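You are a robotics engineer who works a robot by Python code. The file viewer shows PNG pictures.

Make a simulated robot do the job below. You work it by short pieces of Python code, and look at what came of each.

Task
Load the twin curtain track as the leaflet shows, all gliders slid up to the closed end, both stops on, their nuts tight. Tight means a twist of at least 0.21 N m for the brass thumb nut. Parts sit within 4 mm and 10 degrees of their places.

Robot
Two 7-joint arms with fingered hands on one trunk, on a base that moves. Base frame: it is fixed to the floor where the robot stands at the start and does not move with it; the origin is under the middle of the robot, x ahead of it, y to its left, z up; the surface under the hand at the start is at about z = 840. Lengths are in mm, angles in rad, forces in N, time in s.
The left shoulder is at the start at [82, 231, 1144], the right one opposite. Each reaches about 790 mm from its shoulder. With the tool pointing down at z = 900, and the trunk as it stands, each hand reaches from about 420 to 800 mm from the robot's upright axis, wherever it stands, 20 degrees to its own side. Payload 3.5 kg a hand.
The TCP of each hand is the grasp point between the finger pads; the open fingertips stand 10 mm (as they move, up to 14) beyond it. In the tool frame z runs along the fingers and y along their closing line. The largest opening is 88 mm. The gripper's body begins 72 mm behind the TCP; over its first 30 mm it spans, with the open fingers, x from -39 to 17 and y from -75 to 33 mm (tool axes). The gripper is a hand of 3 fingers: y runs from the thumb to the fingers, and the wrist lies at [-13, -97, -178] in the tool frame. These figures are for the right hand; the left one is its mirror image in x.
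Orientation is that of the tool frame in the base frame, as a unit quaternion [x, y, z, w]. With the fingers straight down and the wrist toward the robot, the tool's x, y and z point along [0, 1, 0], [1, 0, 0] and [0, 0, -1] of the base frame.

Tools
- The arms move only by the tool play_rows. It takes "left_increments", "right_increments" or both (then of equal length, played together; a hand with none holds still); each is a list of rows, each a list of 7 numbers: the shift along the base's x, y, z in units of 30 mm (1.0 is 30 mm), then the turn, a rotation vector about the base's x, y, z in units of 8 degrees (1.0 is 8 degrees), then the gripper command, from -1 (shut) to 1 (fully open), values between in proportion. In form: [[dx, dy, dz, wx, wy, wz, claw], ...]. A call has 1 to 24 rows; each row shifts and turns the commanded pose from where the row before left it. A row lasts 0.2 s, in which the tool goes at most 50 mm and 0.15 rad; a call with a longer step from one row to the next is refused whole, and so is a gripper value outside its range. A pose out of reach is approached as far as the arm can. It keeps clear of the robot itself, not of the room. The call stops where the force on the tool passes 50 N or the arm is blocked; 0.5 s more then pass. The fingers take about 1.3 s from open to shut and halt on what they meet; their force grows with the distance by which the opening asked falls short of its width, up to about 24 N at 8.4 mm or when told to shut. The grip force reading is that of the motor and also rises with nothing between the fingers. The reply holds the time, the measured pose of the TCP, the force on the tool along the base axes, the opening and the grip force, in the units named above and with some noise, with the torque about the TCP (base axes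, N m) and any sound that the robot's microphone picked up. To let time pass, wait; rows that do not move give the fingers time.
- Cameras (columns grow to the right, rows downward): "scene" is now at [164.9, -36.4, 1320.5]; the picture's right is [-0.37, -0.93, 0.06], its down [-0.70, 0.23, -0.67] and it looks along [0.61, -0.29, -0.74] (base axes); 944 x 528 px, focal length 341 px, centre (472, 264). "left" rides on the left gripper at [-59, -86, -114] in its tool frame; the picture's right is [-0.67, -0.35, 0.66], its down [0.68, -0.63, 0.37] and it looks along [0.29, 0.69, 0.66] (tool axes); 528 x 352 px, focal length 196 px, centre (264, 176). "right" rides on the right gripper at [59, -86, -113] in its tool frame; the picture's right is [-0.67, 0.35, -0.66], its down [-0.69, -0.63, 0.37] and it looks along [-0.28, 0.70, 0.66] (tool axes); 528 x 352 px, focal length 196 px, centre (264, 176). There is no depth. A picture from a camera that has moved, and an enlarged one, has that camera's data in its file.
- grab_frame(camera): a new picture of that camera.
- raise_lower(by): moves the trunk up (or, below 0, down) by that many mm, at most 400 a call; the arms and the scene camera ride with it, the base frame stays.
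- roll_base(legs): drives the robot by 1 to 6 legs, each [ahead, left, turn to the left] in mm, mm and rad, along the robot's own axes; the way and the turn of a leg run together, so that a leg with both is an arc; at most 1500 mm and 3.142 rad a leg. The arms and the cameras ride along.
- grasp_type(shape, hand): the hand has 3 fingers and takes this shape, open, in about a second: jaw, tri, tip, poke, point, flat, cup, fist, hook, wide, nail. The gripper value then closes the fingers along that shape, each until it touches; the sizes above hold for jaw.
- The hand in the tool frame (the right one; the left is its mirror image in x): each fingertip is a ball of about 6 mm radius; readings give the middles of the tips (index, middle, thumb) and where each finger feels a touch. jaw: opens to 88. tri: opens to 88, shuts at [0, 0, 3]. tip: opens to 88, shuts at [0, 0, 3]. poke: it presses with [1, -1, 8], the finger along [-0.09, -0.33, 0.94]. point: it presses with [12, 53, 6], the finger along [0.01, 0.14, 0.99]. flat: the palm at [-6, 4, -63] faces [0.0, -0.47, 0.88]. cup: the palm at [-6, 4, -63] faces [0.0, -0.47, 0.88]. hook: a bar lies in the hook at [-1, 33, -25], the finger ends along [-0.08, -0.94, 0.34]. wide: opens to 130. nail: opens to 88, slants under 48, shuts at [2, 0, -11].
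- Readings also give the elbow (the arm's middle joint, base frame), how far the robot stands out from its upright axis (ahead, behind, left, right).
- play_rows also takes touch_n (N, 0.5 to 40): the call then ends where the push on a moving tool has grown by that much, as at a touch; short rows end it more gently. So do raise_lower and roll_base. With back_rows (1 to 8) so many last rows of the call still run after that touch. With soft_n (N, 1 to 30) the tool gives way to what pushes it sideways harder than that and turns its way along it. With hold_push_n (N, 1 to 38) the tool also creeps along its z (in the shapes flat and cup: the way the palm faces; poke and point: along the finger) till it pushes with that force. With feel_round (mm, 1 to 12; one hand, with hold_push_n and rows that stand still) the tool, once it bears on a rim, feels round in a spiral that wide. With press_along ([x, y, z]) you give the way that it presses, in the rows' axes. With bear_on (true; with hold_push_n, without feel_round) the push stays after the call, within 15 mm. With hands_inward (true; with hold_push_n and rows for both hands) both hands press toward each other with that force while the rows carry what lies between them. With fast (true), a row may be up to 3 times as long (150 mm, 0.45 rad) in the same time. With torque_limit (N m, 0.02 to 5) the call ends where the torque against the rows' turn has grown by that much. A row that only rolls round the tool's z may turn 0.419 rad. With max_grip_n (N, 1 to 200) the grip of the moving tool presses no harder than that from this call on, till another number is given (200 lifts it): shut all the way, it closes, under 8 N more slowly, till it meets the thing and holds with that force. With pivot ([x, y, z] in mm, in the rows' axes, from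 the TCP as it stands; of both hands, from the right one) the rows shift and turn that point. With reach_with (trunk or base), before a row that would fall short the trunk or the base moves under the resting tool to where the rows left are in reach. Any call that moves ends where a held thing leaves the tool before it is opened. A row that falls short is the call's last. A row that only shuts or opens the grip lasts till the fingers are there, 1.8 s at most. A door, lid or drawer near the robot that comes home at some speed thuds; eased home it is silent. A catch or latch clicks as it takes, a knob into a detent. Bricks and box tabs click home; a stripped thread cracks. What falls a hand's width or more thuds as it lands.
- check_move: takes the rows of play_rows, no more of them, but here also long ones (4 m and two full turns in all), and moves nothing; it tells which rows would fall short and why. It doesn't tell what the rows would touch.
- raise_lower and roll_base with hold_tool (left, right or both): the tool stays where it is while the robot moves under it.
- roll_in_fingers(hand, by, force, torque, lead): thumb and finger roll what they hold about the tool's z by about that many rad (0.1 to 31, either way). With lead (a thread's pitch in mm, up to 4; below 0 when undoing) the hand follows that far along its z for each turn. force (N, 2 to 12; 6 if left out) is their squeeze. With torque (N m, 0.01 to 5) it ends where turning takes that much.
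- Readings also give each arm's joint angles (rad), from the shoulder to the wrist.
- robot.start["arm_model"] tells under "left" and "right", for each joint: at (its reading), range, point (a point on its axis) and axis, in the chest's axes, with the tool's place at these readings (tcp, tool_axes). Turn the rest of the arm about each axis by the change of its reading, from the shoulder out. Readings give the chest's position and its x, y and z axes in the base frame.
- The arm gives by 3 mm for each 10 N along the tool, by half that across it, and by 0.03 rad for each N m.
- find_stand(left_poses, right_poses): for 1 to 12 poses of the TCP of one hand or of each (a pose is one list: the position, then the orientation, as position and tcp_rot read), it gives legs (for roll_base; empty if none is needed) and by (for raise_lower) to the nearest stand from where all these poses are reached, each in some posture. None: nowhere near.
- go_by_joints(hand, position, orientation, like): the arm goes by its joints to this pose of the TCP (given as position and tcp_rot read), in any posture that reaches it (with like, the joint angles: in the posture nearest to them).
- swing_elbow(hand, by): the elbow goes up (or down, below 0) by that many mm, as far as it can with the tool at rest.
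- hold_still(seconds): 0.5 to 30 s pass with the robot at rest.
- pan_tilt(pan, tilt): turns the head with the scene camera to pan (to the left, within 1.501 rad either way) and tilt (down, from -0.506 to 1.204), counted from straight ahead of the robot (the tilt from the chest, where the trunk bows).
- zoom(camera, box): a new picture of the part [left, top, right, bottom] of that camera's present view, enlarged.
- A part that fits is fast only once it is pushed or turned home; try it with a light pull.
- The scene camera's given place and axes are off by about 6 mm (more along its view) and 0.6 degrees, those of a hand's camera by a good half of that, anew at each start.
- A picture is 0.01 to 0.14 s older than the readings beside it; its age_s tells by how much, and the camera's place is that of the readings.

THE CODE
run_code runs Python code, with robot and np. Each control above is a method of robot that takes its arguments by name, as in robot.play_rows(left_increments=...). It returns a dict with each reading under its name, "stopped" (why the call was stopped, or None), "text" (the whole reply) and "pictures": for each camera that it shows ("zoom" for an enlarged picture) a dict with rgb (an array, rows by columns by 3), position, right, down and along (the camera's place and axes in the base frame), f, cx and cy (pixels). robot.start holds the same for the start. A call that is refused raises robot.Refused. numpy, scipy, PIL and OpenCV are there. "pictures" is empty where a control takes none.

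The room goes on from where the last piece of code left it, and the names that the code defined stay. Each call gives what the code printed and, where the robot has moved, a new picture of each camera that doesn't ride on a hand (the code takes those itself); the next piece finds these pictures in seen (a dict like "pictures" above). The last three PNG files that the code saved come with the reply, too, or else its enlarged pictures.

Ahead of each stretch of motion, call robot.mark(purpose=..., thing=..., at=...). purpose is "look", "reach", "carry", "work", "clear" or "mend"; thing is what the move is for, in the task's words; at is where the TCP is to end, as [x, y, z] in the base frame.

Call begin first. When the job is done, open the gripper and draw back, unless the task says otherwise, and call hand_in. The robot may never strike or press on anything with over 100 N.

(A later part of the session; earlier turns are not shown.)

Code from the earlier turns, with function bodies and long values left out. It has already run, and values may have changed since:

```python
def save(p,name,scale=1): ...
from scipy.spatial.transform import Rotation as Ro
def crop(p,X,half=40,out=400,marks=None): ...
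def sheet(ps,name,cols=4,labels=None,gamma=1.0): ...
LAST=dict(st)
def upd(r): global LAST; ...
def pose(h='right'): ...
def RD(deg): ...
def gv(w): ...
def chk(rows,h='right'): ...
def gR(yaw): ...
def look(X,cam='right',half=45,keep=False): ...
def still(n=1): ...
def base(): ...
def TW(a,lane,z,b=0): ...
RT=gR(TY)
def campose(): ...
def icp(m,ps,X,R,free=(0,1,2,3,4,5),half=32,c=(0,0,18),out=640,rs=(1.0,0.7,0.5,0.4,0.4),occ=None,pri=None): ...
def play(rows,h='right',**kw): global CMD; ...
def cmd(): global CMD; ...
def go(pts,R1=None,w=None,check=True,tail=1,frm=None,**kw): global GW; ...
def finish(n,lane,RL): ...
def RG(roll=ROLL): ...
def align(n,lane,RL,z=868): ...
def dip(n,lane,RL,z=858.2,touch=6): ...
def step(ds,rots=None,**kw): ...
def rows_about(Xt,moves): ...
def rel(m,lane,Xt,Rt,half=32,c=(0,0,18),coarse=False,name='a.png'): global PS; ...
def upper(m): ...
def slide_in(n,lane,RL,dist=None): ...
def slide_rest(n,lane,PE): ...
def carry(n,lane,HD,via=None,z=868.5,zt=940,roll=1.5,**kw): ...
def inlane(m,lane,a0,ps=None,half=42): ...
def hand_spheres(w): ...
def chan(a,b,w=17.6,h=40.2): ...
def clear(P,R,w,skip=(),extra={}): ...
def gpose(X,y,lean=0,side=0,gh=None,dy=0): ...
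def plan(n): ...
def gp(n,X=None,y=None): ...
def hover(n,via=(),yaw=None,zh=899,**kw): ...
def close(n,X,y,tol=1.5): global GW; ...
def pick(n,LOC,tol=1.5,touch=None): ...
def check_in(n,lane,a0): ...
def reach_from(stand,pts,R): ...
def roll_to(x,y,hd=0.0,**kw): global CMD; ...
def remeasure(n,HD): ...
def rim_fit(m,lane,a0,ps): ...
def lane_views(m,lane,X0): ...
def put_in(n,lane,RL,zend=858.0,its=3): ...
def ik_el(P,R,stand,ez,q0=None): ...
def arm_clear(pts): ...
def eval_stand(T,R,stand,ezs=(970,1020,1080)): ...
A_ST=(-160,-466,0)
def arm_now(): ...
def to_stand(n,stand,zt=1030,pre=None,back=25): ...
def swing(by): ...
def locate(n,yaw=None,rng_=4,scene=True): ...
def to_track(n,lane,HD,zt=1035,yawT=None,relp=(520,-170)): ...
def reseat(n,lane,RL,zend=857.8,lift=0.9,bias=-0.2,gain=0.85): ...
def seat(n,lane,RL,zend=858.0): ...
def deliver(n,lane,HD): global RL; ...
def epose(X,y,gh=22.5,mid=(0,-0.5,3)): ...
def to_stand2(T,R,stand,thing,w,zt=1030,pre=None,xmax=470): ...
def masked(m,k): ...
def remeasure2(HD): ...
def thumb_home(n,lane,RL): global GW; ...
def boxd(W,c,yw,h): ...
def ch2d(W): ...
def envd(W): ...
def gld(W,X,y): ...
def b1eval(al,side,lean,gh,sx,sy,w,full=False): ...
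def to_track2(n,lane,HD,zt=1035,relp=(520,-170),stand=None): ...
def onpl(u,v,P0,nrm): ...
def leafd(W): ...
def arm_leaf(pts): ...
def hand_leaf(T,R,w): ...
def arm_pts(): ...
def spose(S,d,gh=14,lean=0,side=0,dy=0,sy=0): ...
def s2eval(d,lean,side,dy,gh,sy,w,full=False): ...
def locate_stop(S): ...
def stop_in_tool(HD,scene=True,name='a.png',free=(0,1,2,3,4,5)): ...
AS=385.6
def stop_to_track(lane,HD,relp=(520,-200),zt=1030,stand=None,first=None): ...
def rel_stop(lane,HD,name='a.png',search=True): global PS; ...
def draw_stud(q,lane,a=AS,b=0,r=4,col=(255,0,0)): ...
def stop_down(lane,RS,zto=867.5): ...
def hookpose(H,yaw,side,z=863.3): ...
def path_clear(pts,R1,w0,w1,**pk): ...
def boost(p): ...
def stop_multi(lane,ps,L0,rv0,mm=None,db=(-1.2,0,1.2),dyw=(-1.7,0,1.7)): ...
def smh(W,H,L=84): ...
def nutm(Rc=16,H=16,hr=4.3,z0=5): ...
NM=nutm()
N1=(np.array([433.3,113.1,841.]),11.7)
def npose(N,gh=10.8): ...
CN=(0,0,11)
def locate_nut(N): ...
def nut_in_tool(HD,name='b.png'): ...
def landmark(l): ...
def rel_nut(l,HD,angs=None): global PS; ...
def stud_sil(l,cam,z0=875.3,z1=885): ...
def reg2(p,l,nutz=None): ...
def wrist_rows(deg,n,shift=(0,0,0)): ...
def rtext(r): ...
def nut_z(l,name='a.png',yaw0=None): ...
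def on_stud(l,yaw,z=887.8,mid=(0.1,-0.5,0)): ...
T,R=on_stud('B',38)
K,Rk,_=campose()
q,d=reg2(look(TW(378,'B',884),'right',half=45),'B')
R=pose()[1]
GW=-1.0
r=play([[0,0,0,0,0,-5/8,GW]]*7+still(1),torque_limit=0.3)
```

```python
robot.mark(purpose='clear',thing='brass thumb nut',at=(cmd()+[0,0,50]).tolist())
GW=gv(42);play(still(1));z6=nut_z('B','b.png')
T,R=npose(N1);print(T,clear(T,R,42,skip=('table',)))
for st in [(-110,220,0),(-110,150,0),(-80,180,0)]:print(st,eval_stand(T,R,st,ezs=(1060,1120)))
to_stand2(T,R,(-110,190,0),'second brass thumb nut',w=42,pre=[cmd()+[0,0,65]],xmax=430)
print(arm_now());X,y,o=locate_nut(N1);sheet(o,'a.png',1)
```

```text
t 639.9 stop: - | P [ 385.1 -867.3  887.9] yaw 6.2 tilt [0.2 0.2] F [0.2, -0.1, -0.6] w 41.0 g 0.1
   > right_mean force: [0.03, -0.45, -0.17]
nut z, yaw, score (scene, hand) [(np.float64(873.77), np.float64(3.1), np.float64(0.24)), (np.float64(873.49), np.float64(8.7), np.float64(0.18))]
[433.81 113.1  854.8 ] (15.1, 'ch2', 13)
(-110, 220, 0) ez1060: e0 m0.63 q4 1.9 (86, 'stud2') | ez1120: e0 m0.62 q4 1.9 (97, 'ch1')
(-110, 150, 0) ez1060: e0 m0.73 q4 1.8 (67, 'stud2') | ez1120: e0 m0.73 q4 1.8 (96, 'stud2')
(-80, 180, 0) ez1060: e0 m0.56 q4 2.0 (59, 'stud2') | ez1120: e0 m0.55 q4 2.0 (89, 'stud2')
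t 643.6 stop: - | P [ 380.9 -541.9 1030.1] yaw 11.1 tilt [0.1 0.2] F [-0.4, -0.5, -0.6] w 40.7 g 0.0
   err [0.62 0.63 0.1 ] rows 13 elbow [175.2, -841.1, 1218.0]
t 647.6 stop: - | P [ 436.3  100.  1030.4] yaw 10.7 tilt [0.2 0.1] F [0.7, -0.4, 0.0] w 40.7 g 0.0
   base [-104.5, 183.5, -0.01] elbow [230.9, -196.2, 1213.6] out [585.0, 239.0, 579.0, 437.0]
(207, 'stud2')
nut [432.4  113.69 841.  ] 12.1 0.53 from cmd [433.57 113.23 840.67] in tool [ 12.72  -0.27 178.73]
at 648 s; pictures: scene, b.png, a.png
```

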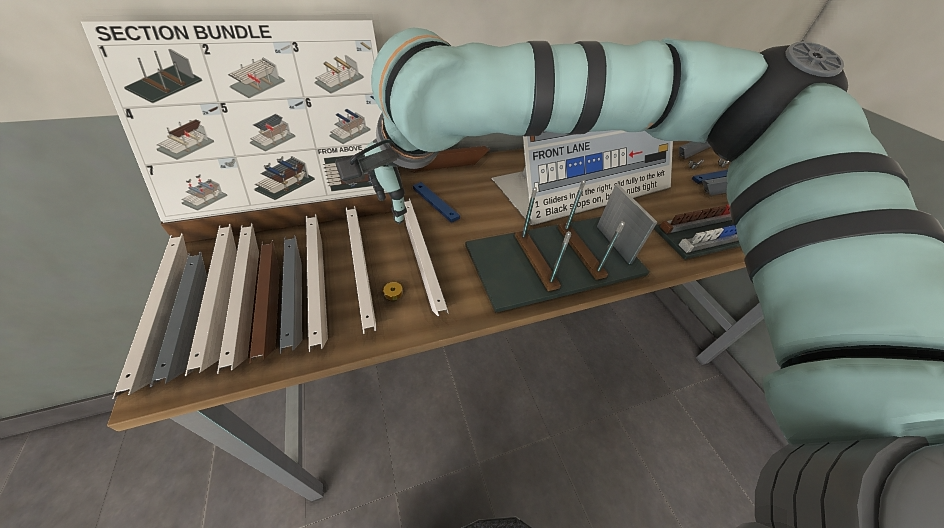

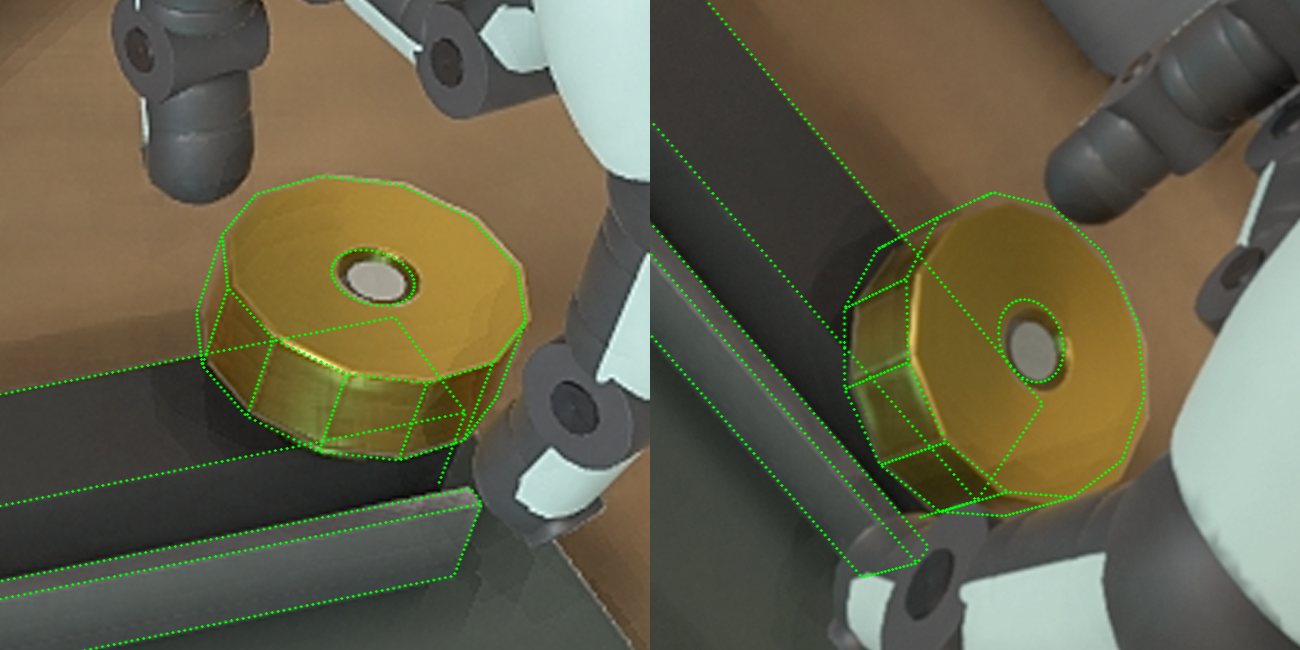

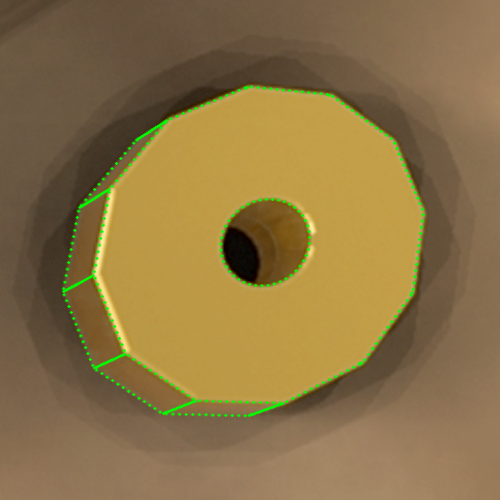

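```python
N1=(np.array([433.2,113.3,841.]),11.9);T,R=npose(N1)
r=go([np.r_[T[:2],930],T],R,w=42,rad=40,rs=(0,0.5),vmax=26,acc=6,tail=1);print(LAST['right_fingertips'],arm_now())
X,y,o2=locate_nut(N1);sheet(o2,'a.png',1)
K,Rk,_=campose();e=Rk.T@(X+[0,0,10.8]-K)
if abs(e[0])<1.8 and abs(e[1]+0.5)<2.5 and abs(e[2]-3)<2.2:
    GW=-1.0;play(still(1),max_grip_n=8);HDn=nut_in_tool((np.array([-0.3,-0.4,e[2]+10.8]),np.diag([-1,1,-1.])),'b.png')
```

```text
t 650.3 stop: - | P [433.3 113.6 853.9] yaw 11.8 tilt [0.1 0.1] F [-0.4, -0.5, 0.0] w 40.7 g 0.0
   err [-0.41  0.29 -0.9 ] rows 12 elbow [249.1, -183.0, 1106.6]
[[0.6, 25.7, 3.5], [-7.0, -4.1, -39.5], [-1.7, -27.7, 1.8]] (95, 'stud2')
nut [433.3  114.92 841.  ] 11.9 0.40 from cmd [433.43 113.28 841.71] in tool [ 0.03 -0.28  2.29]
t 651.8 stop: - | P [433.3 113.4 854. ] yaw 11.8 tilt [0. 0.] F [-1.0, -0.6, 0.0] w 25.0 g 8.0
   > right_mean force: [-0.13, 0.22, 0.01]
   > right_touch: [[0.5, 12.3, 3.2], -, [-1.9, -16.4, 2.6]]
nut in tool [ 0.11 -1.61 12.67] [ 0.51 -0.35  2.29] score 0.40
at 652 s; pictures: scene, a.png, b.png
```

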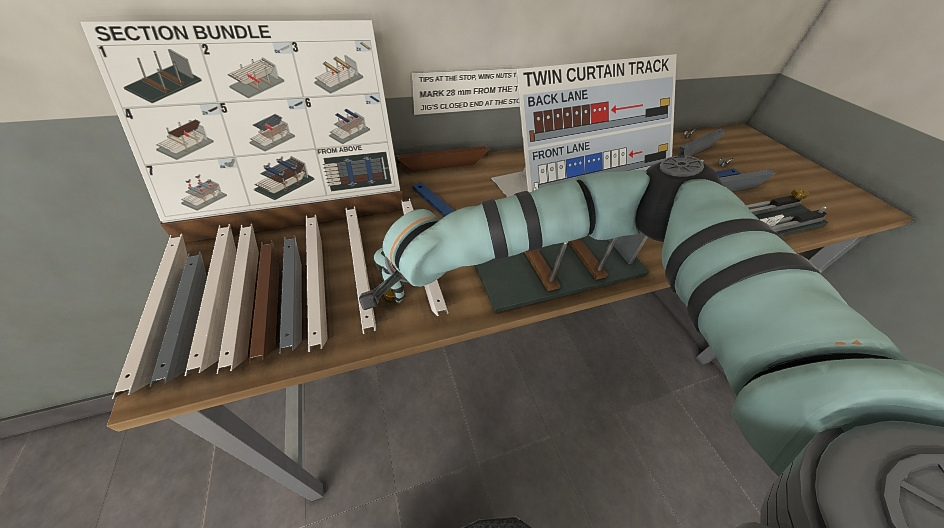

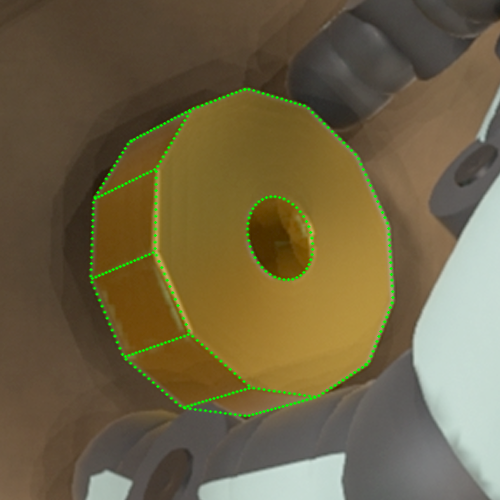

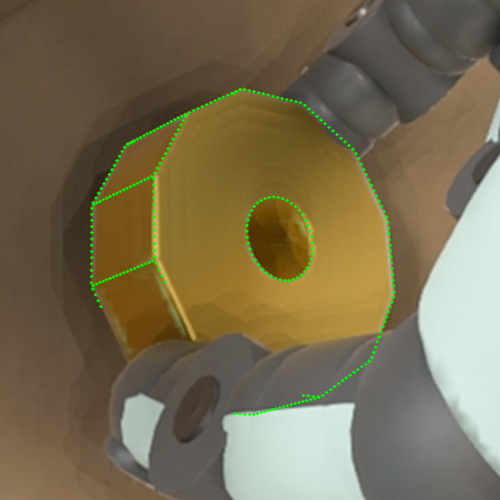

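```python
lane='F';R=RD(36);Th=TW(AS,lane,894)-R@HDn[0]
robot.mark(purpose='carry',thing='brass thumb nut to the front stud',at=(Th-[0,0,17]).tolist())
P=cmd();b=base();Rz=Ro.from_euler('z',b[2]).as_matrix();Tr=Rz@[490,-220,1030]+[b[0],b[1],0]
go([np.r_[P[:2],1015],Tr],Rz@RD(30),rad=55,rs=(0.25,1),tail=0,acc=10)
roll_to(*A_ST);HD2=nut_in_tool(HDn,'b.png')
Th=TW(AS,lane,893.7)-R@HD2[0]
go([np.r_[Th[:2],950],Th],R,rad=45,rs=(0,0.7),vmax=38,acc=8,tail=1)
RN=rel_nut(lane,HD2)
```

```text
t 655.3 stop: - | P [ 384.4  -42.1 1030.4] yaw 29.6 tilt [-0.3  0.3] F [0.3, 0.0, -0.5] w 25.4 g 8.3
   > right_touch: [[0.3, 13.5, 2.8], -, [0.7, -16.0, 1.8]]
   err [ 1.12 -0.61  0.4 ] rows 12 elbow [111.4, -315.5, 1205.3]
t 659.0 stop: - | P [ 335.7 -683.9 1031.4] yaw 30.4 tilt [-0.3  0. ] F [-0.3, 0.2, -1.0] w 23.8 g 8.2
   > right_touch: [[1.6, 14.5, 3.6], -, [-1.7, -15.6, 3.2]]
   base [-156.4, -472.3, 0.005] elbow [67.4, -963.1, 1204.9] out [531.0, 244.0, 579.0, 562.0]
nut in tool [-1.24 -0.18 14.58] [ 0.18 -1.32  4.23] score 0.31
t 661.6 stop: - | P [ 323.  -864.8  907.8] yaw 35.9 tilt [-0.2  0.2] F [0.6, 0.1, -1.5] w 25.2 g 8.1
   > right_touch: [[-0.2, 13.8, 2.8], -, [0.1, -15.6, 2.0]]
   err [ 0.24 -0.84 -0.48] rows 11 elbow [-11.9, -993.4, 1189.1]
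shift hand [0.07 0.31] scene [-0.21  0.24] | hub da,b,z [  0.73  -2.4  895.58] tilt [-0.5  -1.78] yaw 37.1 score 0.36 rms 0.10
    in tool [ 0.48 -2.2  12.23] [-1.53 -1.3   1.26]
at 662 s; pictures: scene, b.png, a.png
```

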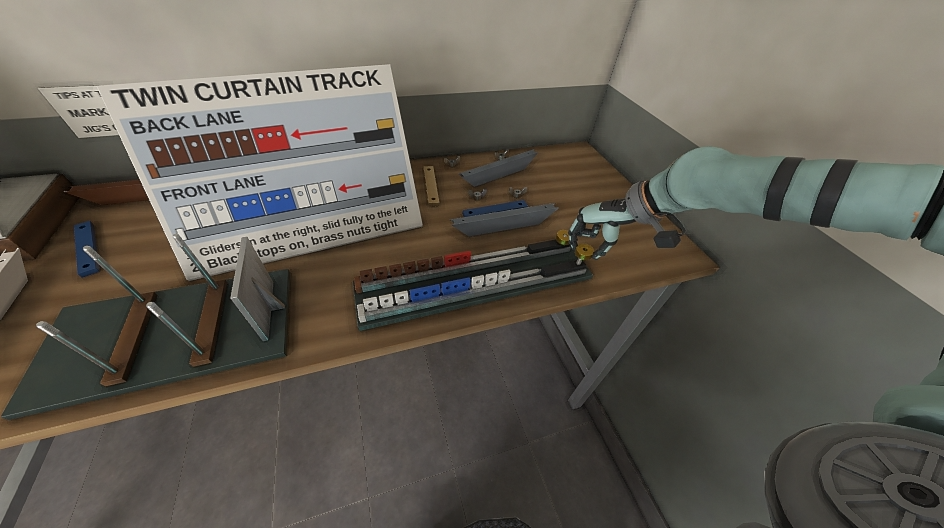

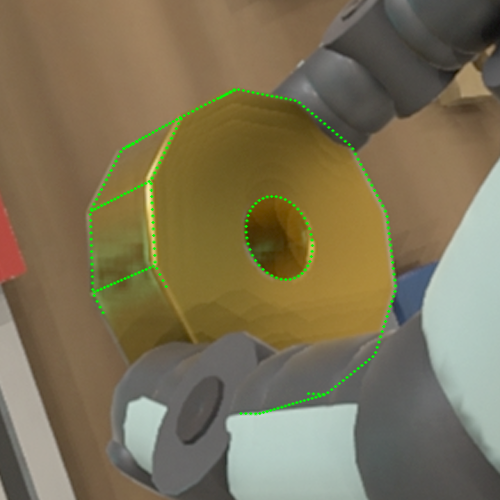

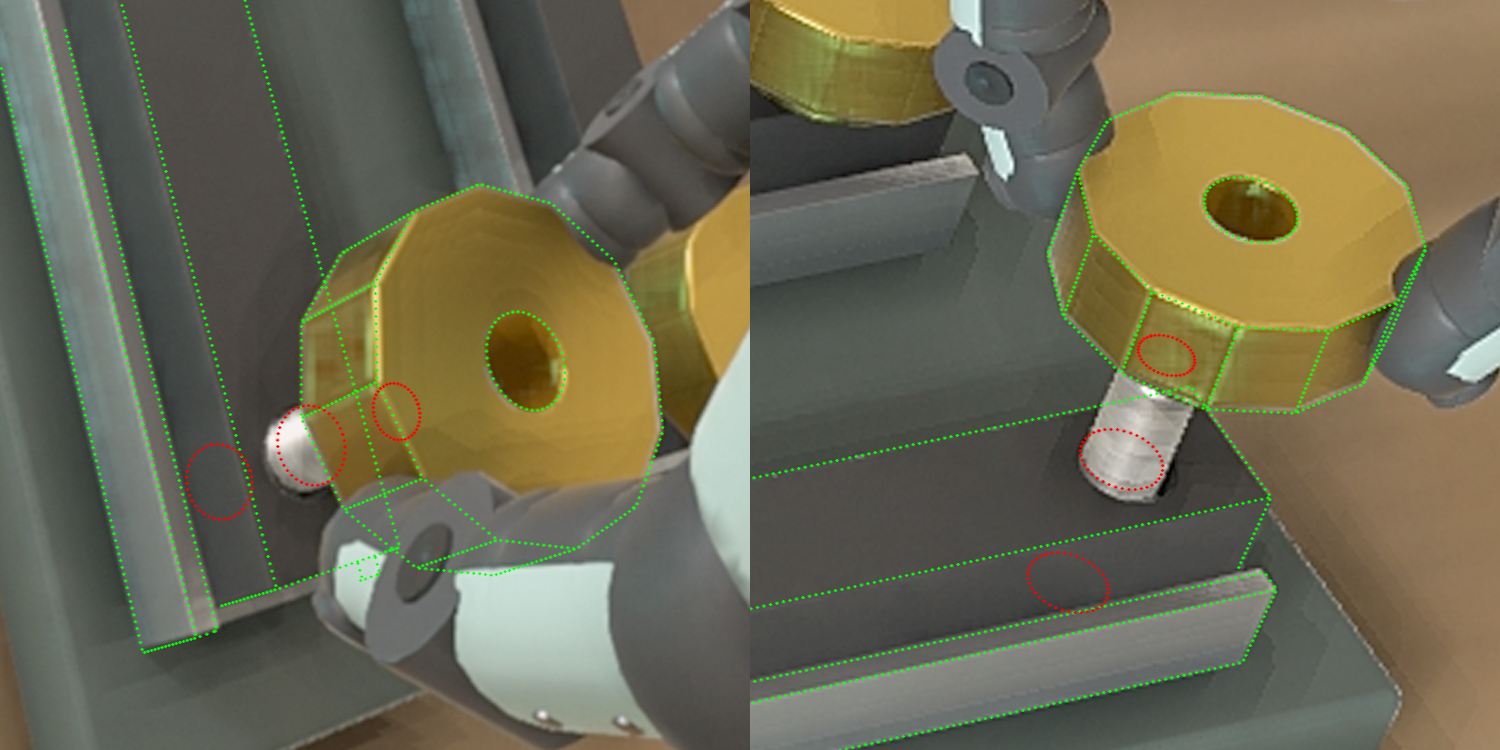

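```python
Xt,Rt,L,rv=RN
r=step([[-0.6,2.0,-2.0],[0,0,-2.2]],touch_n=2.5)
RN=rel_nut(lane,(Xt,Rt))
```

```text
t 662.6 stop: - | P [ 325.1 -863.7  902.9] yaw 35.9 tilt [-0.1  0.1] F [-0.8, -0.5, -0.5] w 25.2 g 7.9
   > right_touch: [[-0.5, 14.2, 3.0], -, [-0.1, -15.9, 1.8]]
shift hand [1.73 0.38] scene [-0.18  0.23] | hub da,b,z [ -1.16  -0.87 891.37] tilt [-0.07 -1.38] yaw 37.3 score 0.39 rms 0.09
    in tool [ 1.35 -2.15 11.53] [-0.89 -1.12  1.42]
at 663 s; pictures: scene, a.png
```

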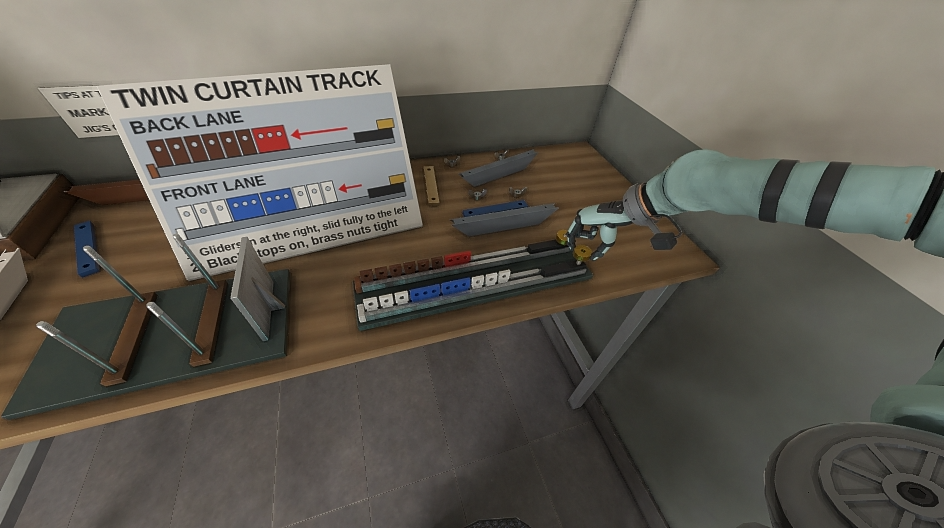

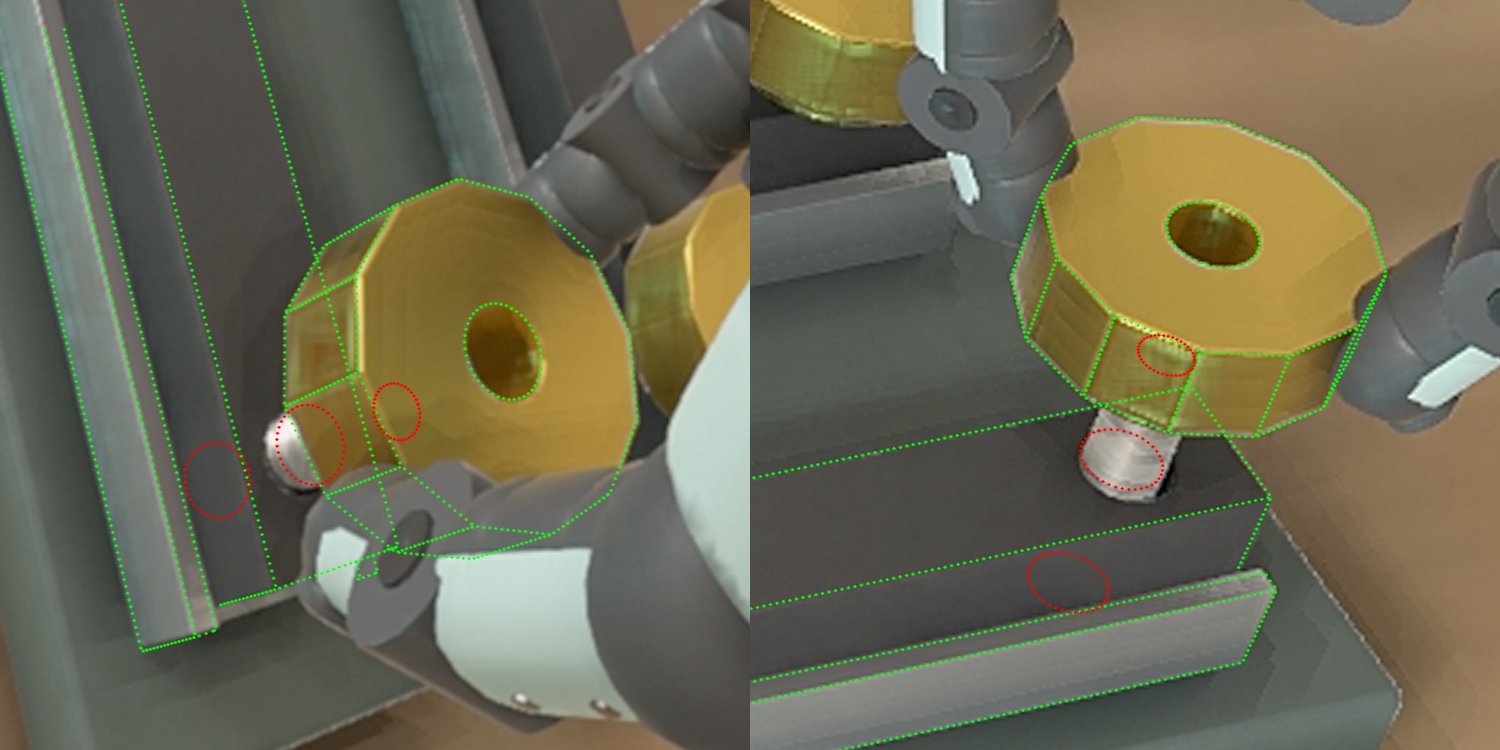

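```python
r=step([[0.8,0.6,-0.8],[0,0,-1.5],[0,0,-1.5],[0,0,-1.5]]+[[0,0,-2.2]]*4,touch_n=3)
robot.mark(purpose='work',thing='start the brass thumb nut on the front stud',at=np.r_[cmd()[:2],890].tolist())
rows=wrist_rows(-22,6)
r=play(rows+still(2),hold_push_n=3,torque_limit=0.15);rtext(r)
z0=nut_z('F')
```

```text
t 665.0 stop: stopped in row 9 (right hand): the force on the tool changed by as much as was asked; the  | P [ 325.3 -864.3  891. ] yaw 35.9 tilt [-0.1  0.1] F [0.3, -1.7, -0.6] w 25.2 g 8.2
   > right_touch: [[0.0, 12.9, 3.1], -, [0.7, -17.0, 2.6]]
t 667.1 stop: - | P [ 325.4 -864.1  889.8] yaw 13.6 tilt [-0.   0.2] F [-0.1, -2.7, 3.8] w 25.4 g 8.1
   > right_mean force: [0.21, -1.48, 2.41]
   > right_touch: [[0.0, 12.6, 2.7], -, [-1.0, -16.6, 1.6]]
time_s: 667.1
right_position: [325.4, -864.1, 889.8]
right_tcp_rot: [0.618, 0.786, 0.001, -0.001]
right_ft_force: [-0.1, -2.7, 3.8]
right_mean force: [0.21, -1.48, 2.41]
right_wrist_torque: [0.01, 0.03, 0.06]
right_width: 25.4
right_grasp_force: 8.1
right_shape: tip
right_fingertips: [[0.9, 15.7, 3.0], [-7.2, -2.7, -48.9], [-0.5, -21.0, 1.8]]
right_touch: [[0.0, 12.6, 2.7], -, [-1.0, -16.6, 1.6]]
right_joint angles: [1.127, 1.789, -1.3, 1.993, 1.518, -0.607, 0.613]
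right_elbow: [-12.8, -993.5, 1187.9]
right joints allow a turn about the tool's z of: [1.571, 0.0]
nut z, yaw, score (scene, hand) [(np.float64(878.07), np.float64(-7.5), np.float64(0.26)), (np.float64(876.69), np.float64(5.2), np.float64(0.11))]
at 667 s; pictures: scene, a.png
```

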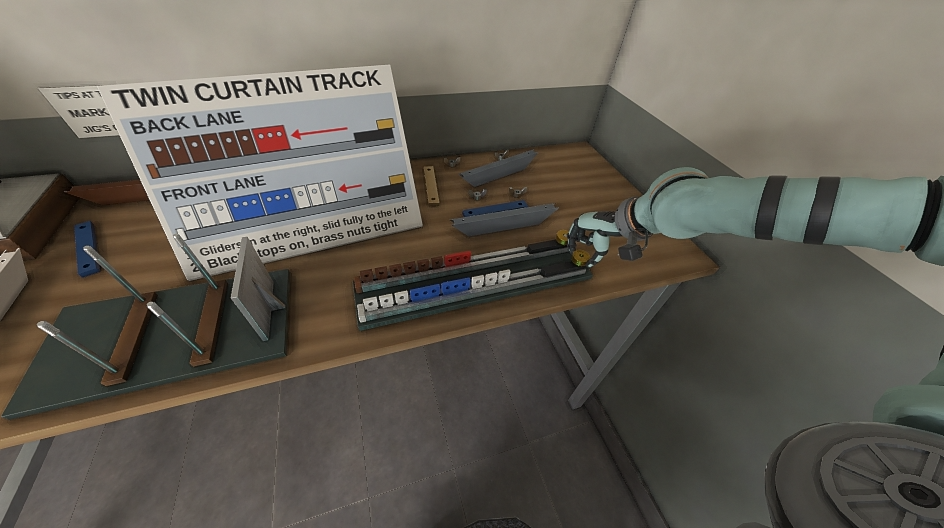

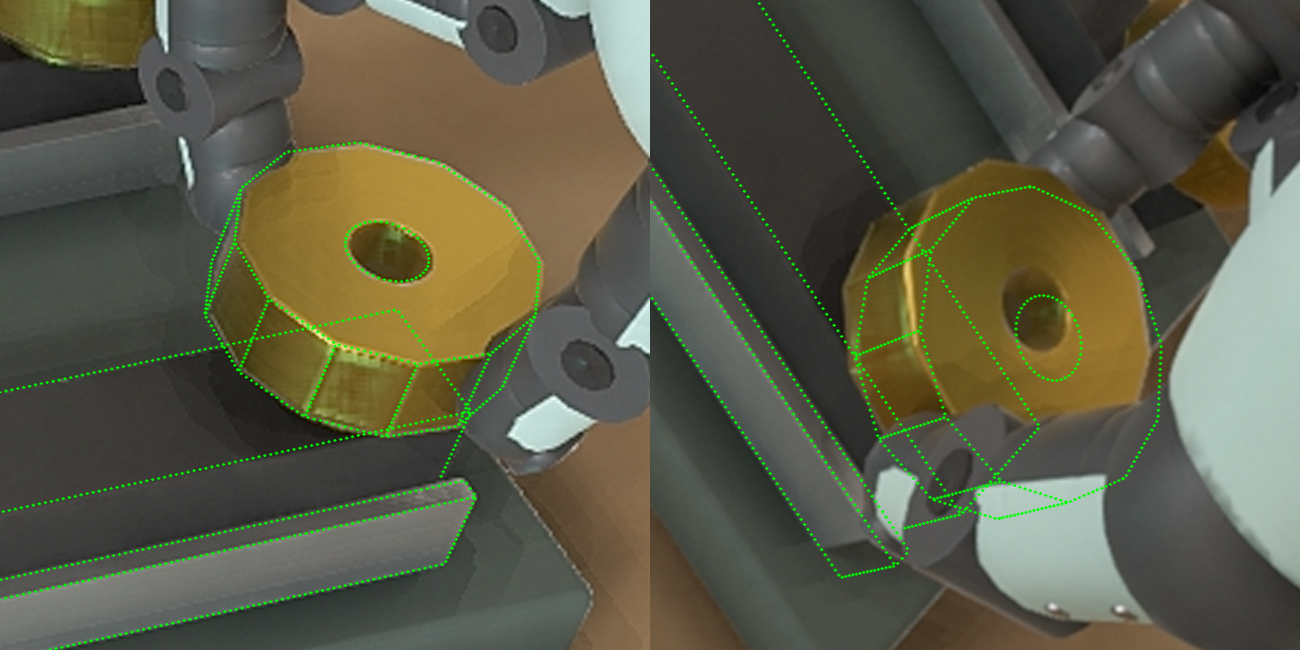

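```python
robot.mark(purpose='work',thing='screw the brass thumb nut down on the front stop',at=(pose()[0]-[0,0,2.5]).tolist())
r=upd(robot.roll_in_fingers(hand='right',by=14.5,force=6,torque=0.1,lead=1.0));CMD=None;rtext(r);print(r['stopped'])
z1=nut_z('F')
```

```text
time_s: 714.7
right_position: [325.9, -863.2, 885.4]
right_tcp_rot: [0.618, 0.786, 0.0, -0.001]
right_ft_force: [0.3, -1.4, -0.2]
right_wrist_torque: [0.01, -0.03, -0.02]
right_width: 28.6
right_grasp_force: 0.1
right_shape: tip
right_fingertips: [[8.3, 19.2, 3.1], [-7.4, -2.2, -43.4], [-7.9, -22.5, 3.0]]
right_joint angles: [1.122, 1.784, -1.302, 1.991, 1.504, -0.602, 0.62]
right_elbow: [-10.7, -997.0, 1184.5]
fingers rolled: 14.539
strokes: 24
None
nut z, yaw, score (scene, hand) [(np.float64(874.32), np.float64(14.0), np.float64(0.26)), (np.float64(873.99), np.float64(-14.9), np.float64(0.25))]
at 715 s; pictures: scene, a.png
```

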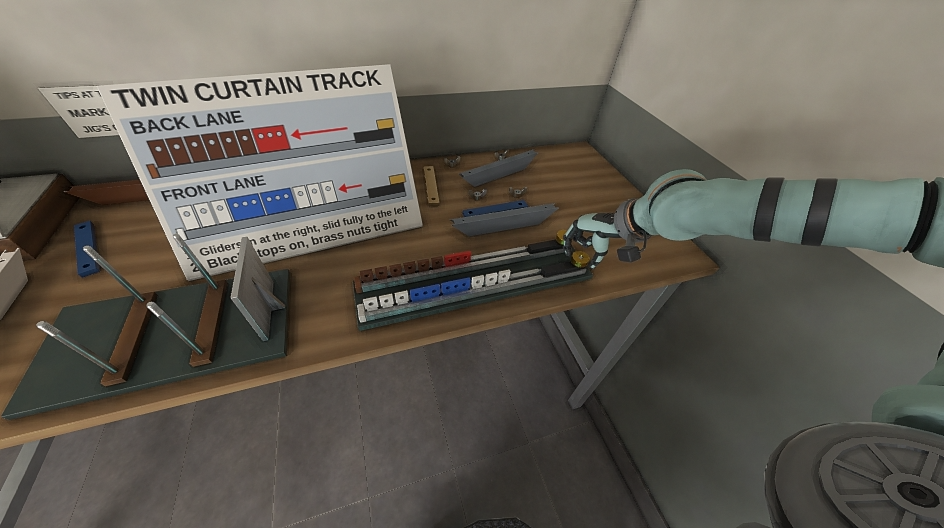

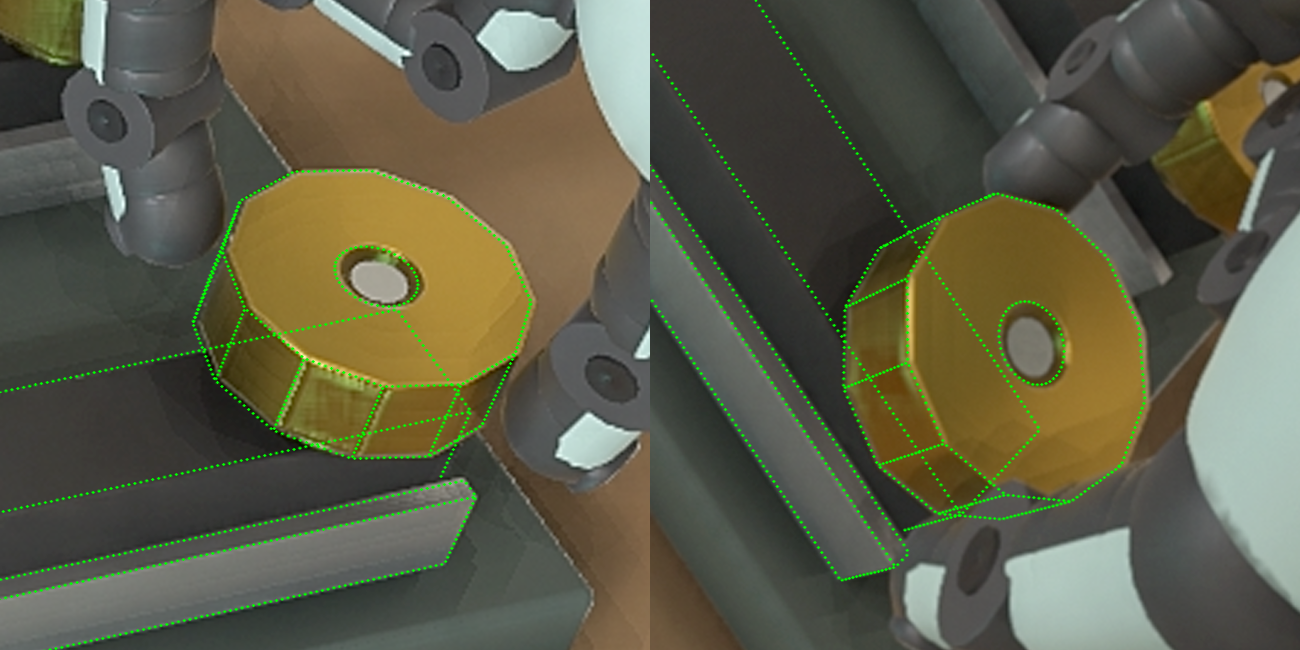

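```python
K,Rk,_=campose();X,Rg,rms,ov=icp(NM,[look(TW(AS,'F',885),half=32)],TW(AS,'F',874.3),gR(14),free=(0,1,5),half=26,c=CN,rs=(2,1.5,1,0.6,0.4))
e=Rk.T@(X+[0,0,10.5]-K);print('nut in tool',e,rms,'K',K,'cmd',cmd())
sh=Rk@np.array([np.clip(e[0]-0.1,-2,2),np.clip(e[1]+0.7,-2,2),0])+[0,0,1.3];print(sh)
robot.mark(purpose='work',thing='tighten the brass thumb nut on the front stop',at=(cmd()+sh).tolist())
rows=[[0,0,0,0,0,-6/8,-1.0]]*12;print(chk(rows))
GW=-1.0;play([[*(sh/30),0,0,0,gv(38)],[0,0,0,0,0,0,gv(38)],[0,0,0,0,0,0,GW]],max_grip_n=16);print(LAST['right_wrist_torque'],LAST['right_fingertips'])
r=play(rows+still(1),torque_limit=0.3);rtext(r)
z2=nut_z('F')
```

```text
nut in tool [-1.18 -1.89  2.86] 0.09714588327151417 K [ 325.64 -863.11  887.66] cmd [ 325.77 -864.4   886.57]
[-0.86 -1.52  1.3 ]
every row is in reach
right fingertips at the last pose, as now bent (base frame): [[342.0, -876.0, 884.0], [319.0, -866.0, 930.0], [307.0, -849.0, 884.0]]
t 716.5 stop: - | P [ 325.7 -866.1  887.9] yaw 13.6 tilt [-0.1  0.1] F [-2.2, 0.5, -0.1] w 23.8 g 16.0
   > right_mean force: [-0.81, -0.16, 0.27]
   > right_touch: [[-0.4, 14.6, 2.6], -, [0.4, -14.9, 3.4]]
[0.03, 0.01, 0.01] [[1.4, 17.2, 2.6], [-7.7, -2.9, -44.1], [0.5, -19.3, 2.3]]
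t 719.3 stop: - | P [ 325.3 -866.1  887.9] yaw -57.7 tilt [0.3 0.1] F [-3.7, -1.1, -0.2] w 22.3 g 15.5
   > right_touch: [[0.9, 12.9, 3.0], -, [-0.7, -15.7, 1.7]]
time_s: 719.3
right_position: [325.3, -866.1, 887.9]
right_tcp_rot: [0.96, 0.278, 0.003, 0.0]
right_ft_force: [-3.7, -1.1, -0.2]
right_wrist_torque: [-0.07, 0.01, 0.12]
right_width: 22.3
right_grasp_force: 15.5
right_shape: tip
right_fingertips: [[1.4, 17.2, 2.6], [-8.0, -1.3, -49.3], [-1.5, -20.2, 2.4]]
right_touch: [[0.9, 12.9, 3.0], -, [-0.7, -15.7, 1.7]]
right_joint angles: [1.229, 1.525, -1.265, 2.073, 1.482, -1.806, 2.546]
right_elbow: [58.1, -977.3, 1154.2]
right joints allow a turn about the tool's z of: [0.349, -1.222]
nut z, yaw, score (scene, hand) [(np.float64(874.47), np.float64(-14.7), np.float64(0.16)), (np.float64(874.33), np.float64(11.8), np.float64(0.21))]
at 719 s; pictures: scene, a.png
```

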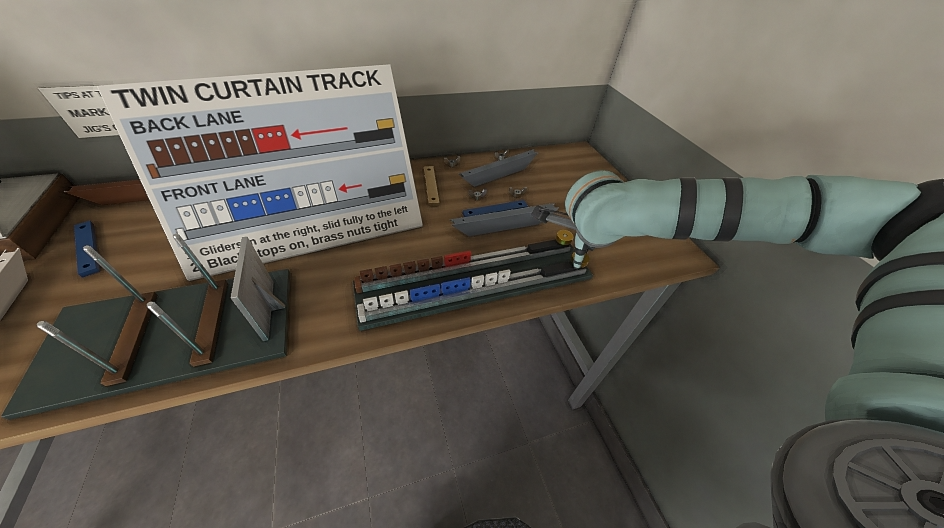

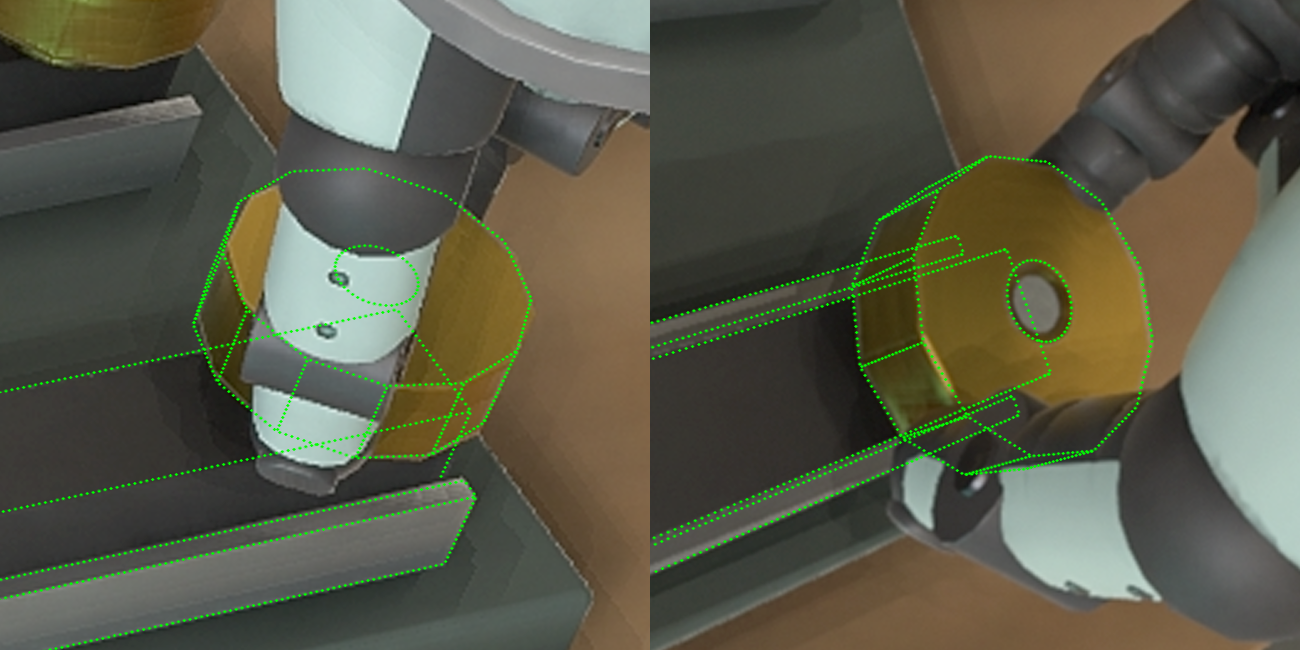

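```python
GW=gv(40);play(still(1))
go([cmd()+[-1.1,-0.3,0]],RD(14),w=40,tail=0,wmax=0.149)
z3=nut_z('F','b.png')
GW=-1.0;play(still(1),max_grip_n=16);print(LAST['right_wrist_torque'],LAST['right_fingertips'])
r=play([[0,0,0,0,0,-5/8,GW]]*14+still(1),torque_limit=0.3);rtext(r)
z4=nut_z('F')
```

```text
t 720.8 stop: - | P [ 324.3 -866.5  888.3] yaw -58.3 tilt [0.2 0.2] F [-0.4, -0.1, -0.2] w 39.4 g 0.0
   > right_mean force: [-1.29, -0.26, -0.56]
t 723.7 stop: - | P [ 324.3 -865.1  887.4] yaw 14.1 tilt [-0.1 -0.1] F [-0.2, 0.2, -0.4] w 39.7 g 0.0
   err [ 0.49  1.12 -0.47] rows 12 elbow [-10.8, -994.9, 1182.5]
nut z, yaw, score (scene, hand) [(np.float64(874.12), np.float64(10.6), np.float64(0.26)), (np.float64(874.5), np.float64(12.4), np.float64(0.19))]
t 725.2 stop: - | P [ 324.5 -864.9  887.1] yaw 14.0 tilt [-0.1 -0.1] F [1.2, 1.0, 0.4] w 25.5 g 16.1
   > right_mean force: [0.13, 0.01, -0.08]
   > right_touch: [[-0.1, 14.8, 2.4], -, [-0.2, -15.6, 1.4]]
[0.01, 0.01, -0.01] [[-0.1, 17.4, 3.5], [-6.4, -3.3, -44.4], [0.9, -19.3, 2.3]]
t 729.3 stop: stopped in row 11 (right hand): the torque grew by the amount asked; the commanded pose is | P [ 324.1 -865.4  887.6] yaw -33.0 tilt [-0.  -0.2] F [1.5, -0.1, 1.1] w 23.0 g 16.7
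   > right_touch: [[3.3, 14.8, 2.6], -, [-0.1, -16.2, 2.4]]
time_s: 729.3
right_position: [324.1, -865.4, 887.6]
right_tcp_rot: [0.879, 0.477, -0.001, 0.001]
right_ft_force: [1.5, -0.1, 1.1]
right_wrist_torque: [0.0, 0.0, 0.28]
right_width: 23.0
right_grasp_force: 16.7
right_shape: tip
right_fingertips: [[3.7, 17.3, 3.3], [-7.0, -0.9, -48.9], [-1.3, -18.4, 1.5]]
right_touch: [[3.3, 14.8, 2.6], -, [-0.1, -16.2, 2.4]]
right_joint angles: [1.166, 1.662, -1.255, 2.135, 1.246, -1.37, 2.012]
right_elbow: [24.4, -991.2, 1167.6]
right joints allow a turn about the tool's z of: [0.698, -0.698]
stopped in row 11 (right hand): the torque grew by the amount asked; the commanded pose is now the measured one
nut z, yaw, score (scene, hand) [(np.float64(874.44), np.float64(-9.7), np.float64(0.17)), (np.float64(876.22), np.float64(-8.0), np.float64(0.17))]
at 729 s; pictures: scene, b.png, a.png
```

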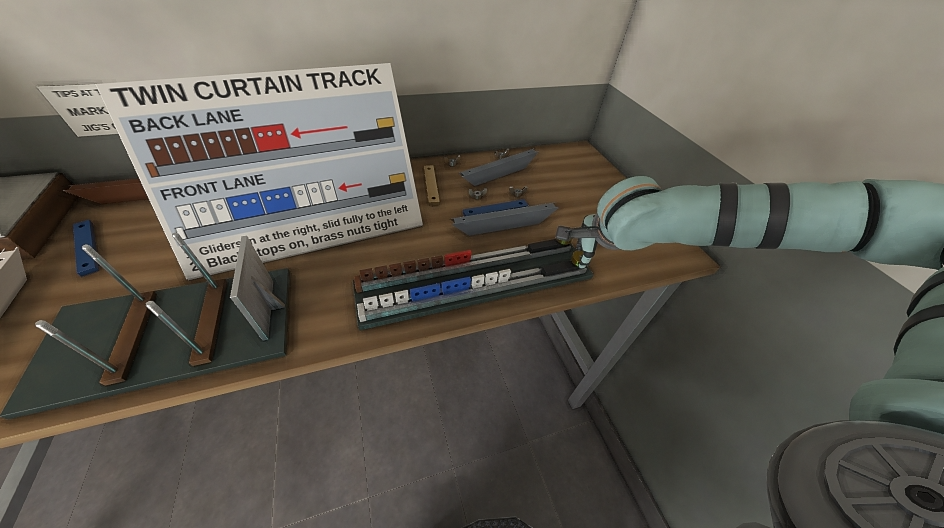

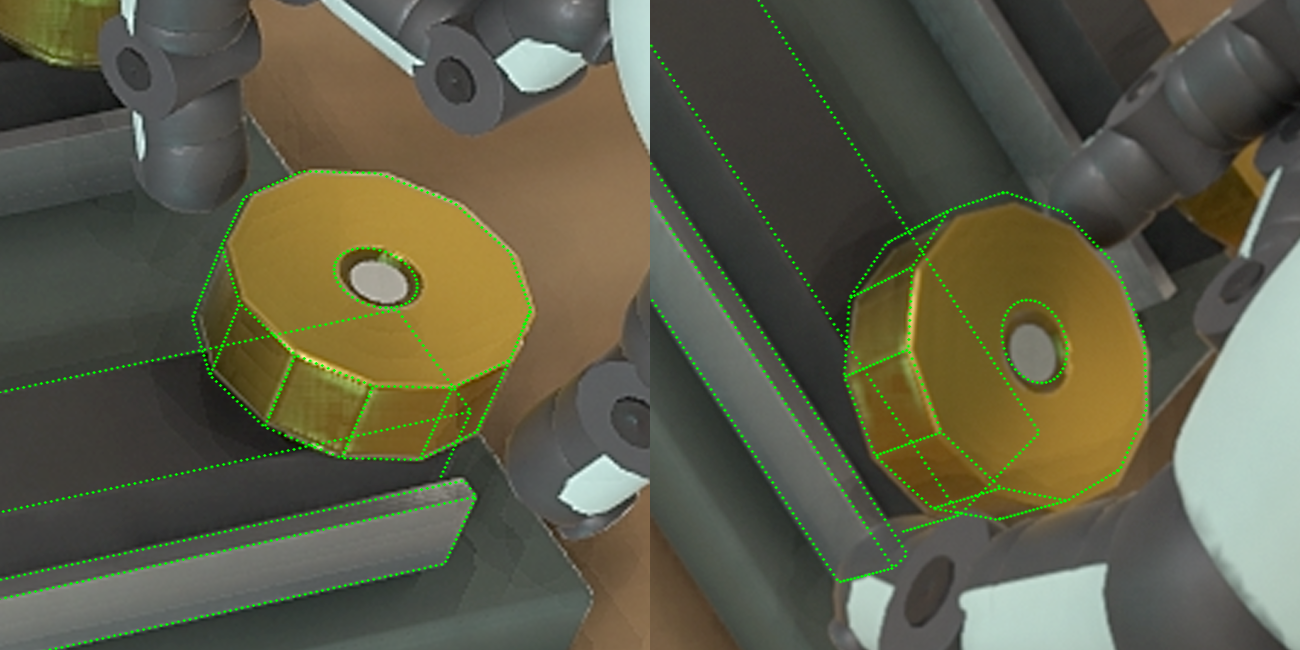

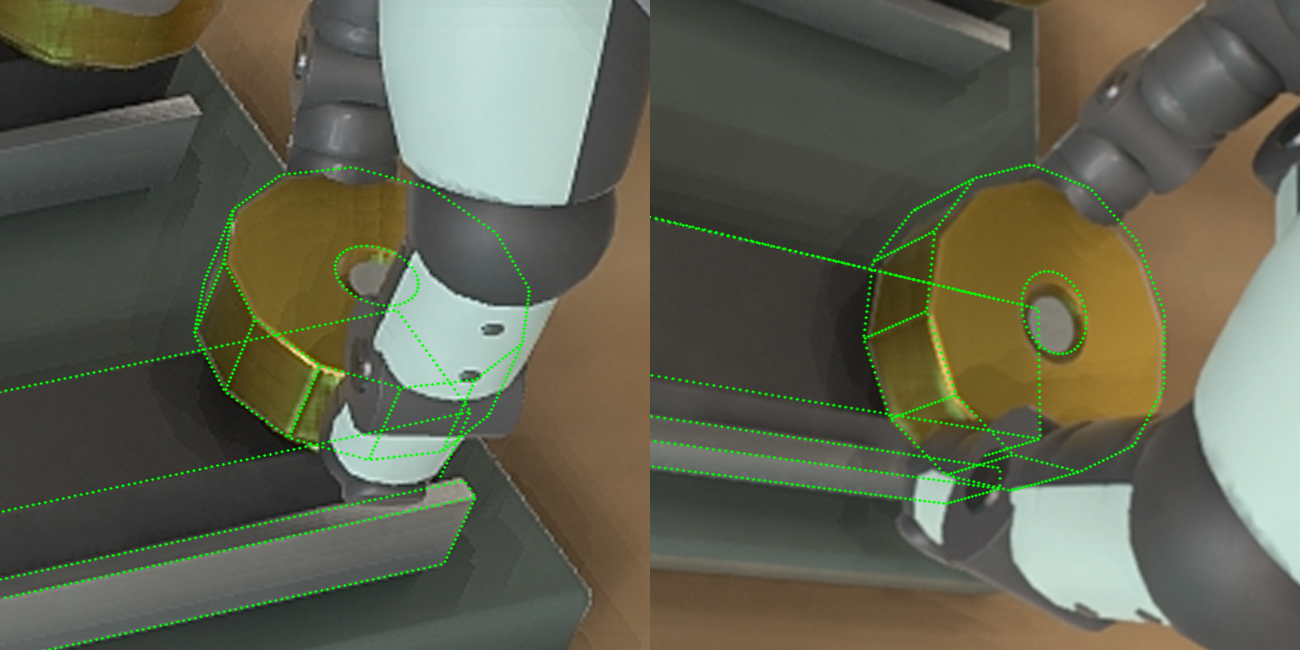

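```python
r=play([[0,0,0,0,0,-3.5/8,GW]]*3+still(2),torque_limit=0.07);rtext(r)
```

```text
t 730.5 stop: stopped in row 3 (right hand): the torque grew by the amount asked; the commanded pose is  | P [ 324.2 -864.9  887.9] yaw -39.4 tilt [-0.2 -0.2] F [0.7, -1.1, 0.1] w 22.9 g 15.9
   > right_touch: [[3.2, 14.7, 4.1], -, [-1.7, -15.2, 2.4]]
time_s: 730.5
right_position: [324.2, -864.9, 887.9]
right_tcp_rot: [0.904, 0.427, -0.002, 0.001]
right_ft_force: [0.7, -1.1, 0.1]
right_wrist_torque: [-0.04, -0.01, 0.28]
right_width: 22.9
right_grasp_force: 15.9
right_shape: tip
right_fingertips: [[4.0, 17.3, 4.0], [-7.0, -0.9, -48.9], [-2.3, -19.0, 1.9]]
right_touch: [[3.2, 14.7, 4.1], -, [-1.7, -15.2, 2.4]]
right_joint angles: [1.183, 1.627, -1.253, 2.128, 1.302, -1.496, 2.152]
right_elbow: [31.2, -988.6, 1164.2]
right joints allow a turn about the tool's z of: [0.698, -0.873]
stopped in row 3 (right hand): the torque grew by the amount asked; the commanded pose is now the measured one
at 730 s; pictures: scene
```

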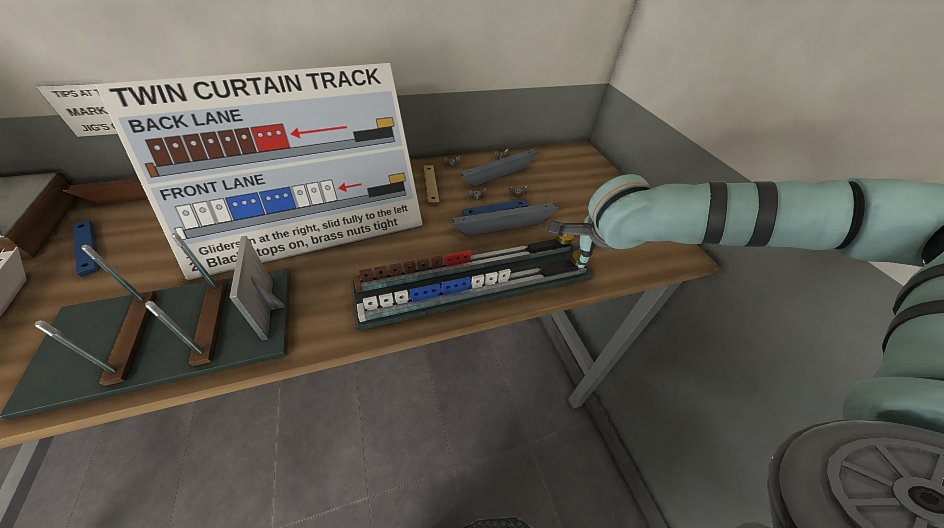

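```python
P=cmd();E=np.array([270,-840,1050.]);robot.mark(purpose='clear',thing='brass thumb nut',at=E.tolist())
GW=gv(42);play(still(1))
go([P+[0,0,70],E],RD(-20),w=88,rad=40,rs=(0.3,1),gs=(0.35,1),tail=1,acc=9)
pa=look(TW(130,'F',875,30),'scene',half=110);pb=look(TW(355,'F',870,30),'scene',half=65)
save(crop(pa,TW(125,'F',875,30),140,1200),'a.png');save(crop(pb,TW(355,'F',872,30),65,900),'b.png')
```

```text
t 731.9 stop: - | P [ 324.  -865.   887.8] yaw -39.8 tilt [-0.1 -0. ] F [0.4, 0.0, -0.4] w 42.8 g 0.0
   > right_mean force: [0.22, -0.15, -0.33]
t 734.0 stop: - | P [ 269.3 -839.9 1050.9] yaw -20.2 tilt [-0.1  0.1] F [-0.1, 0.3, -0.1] w 78.5 g 0.0
   err [-0.7  0.1  0.9] rows 8 elbow [-61.5, -989.4, 1233.5]
at 735 s; pictures: scene, a.png, b.png
```

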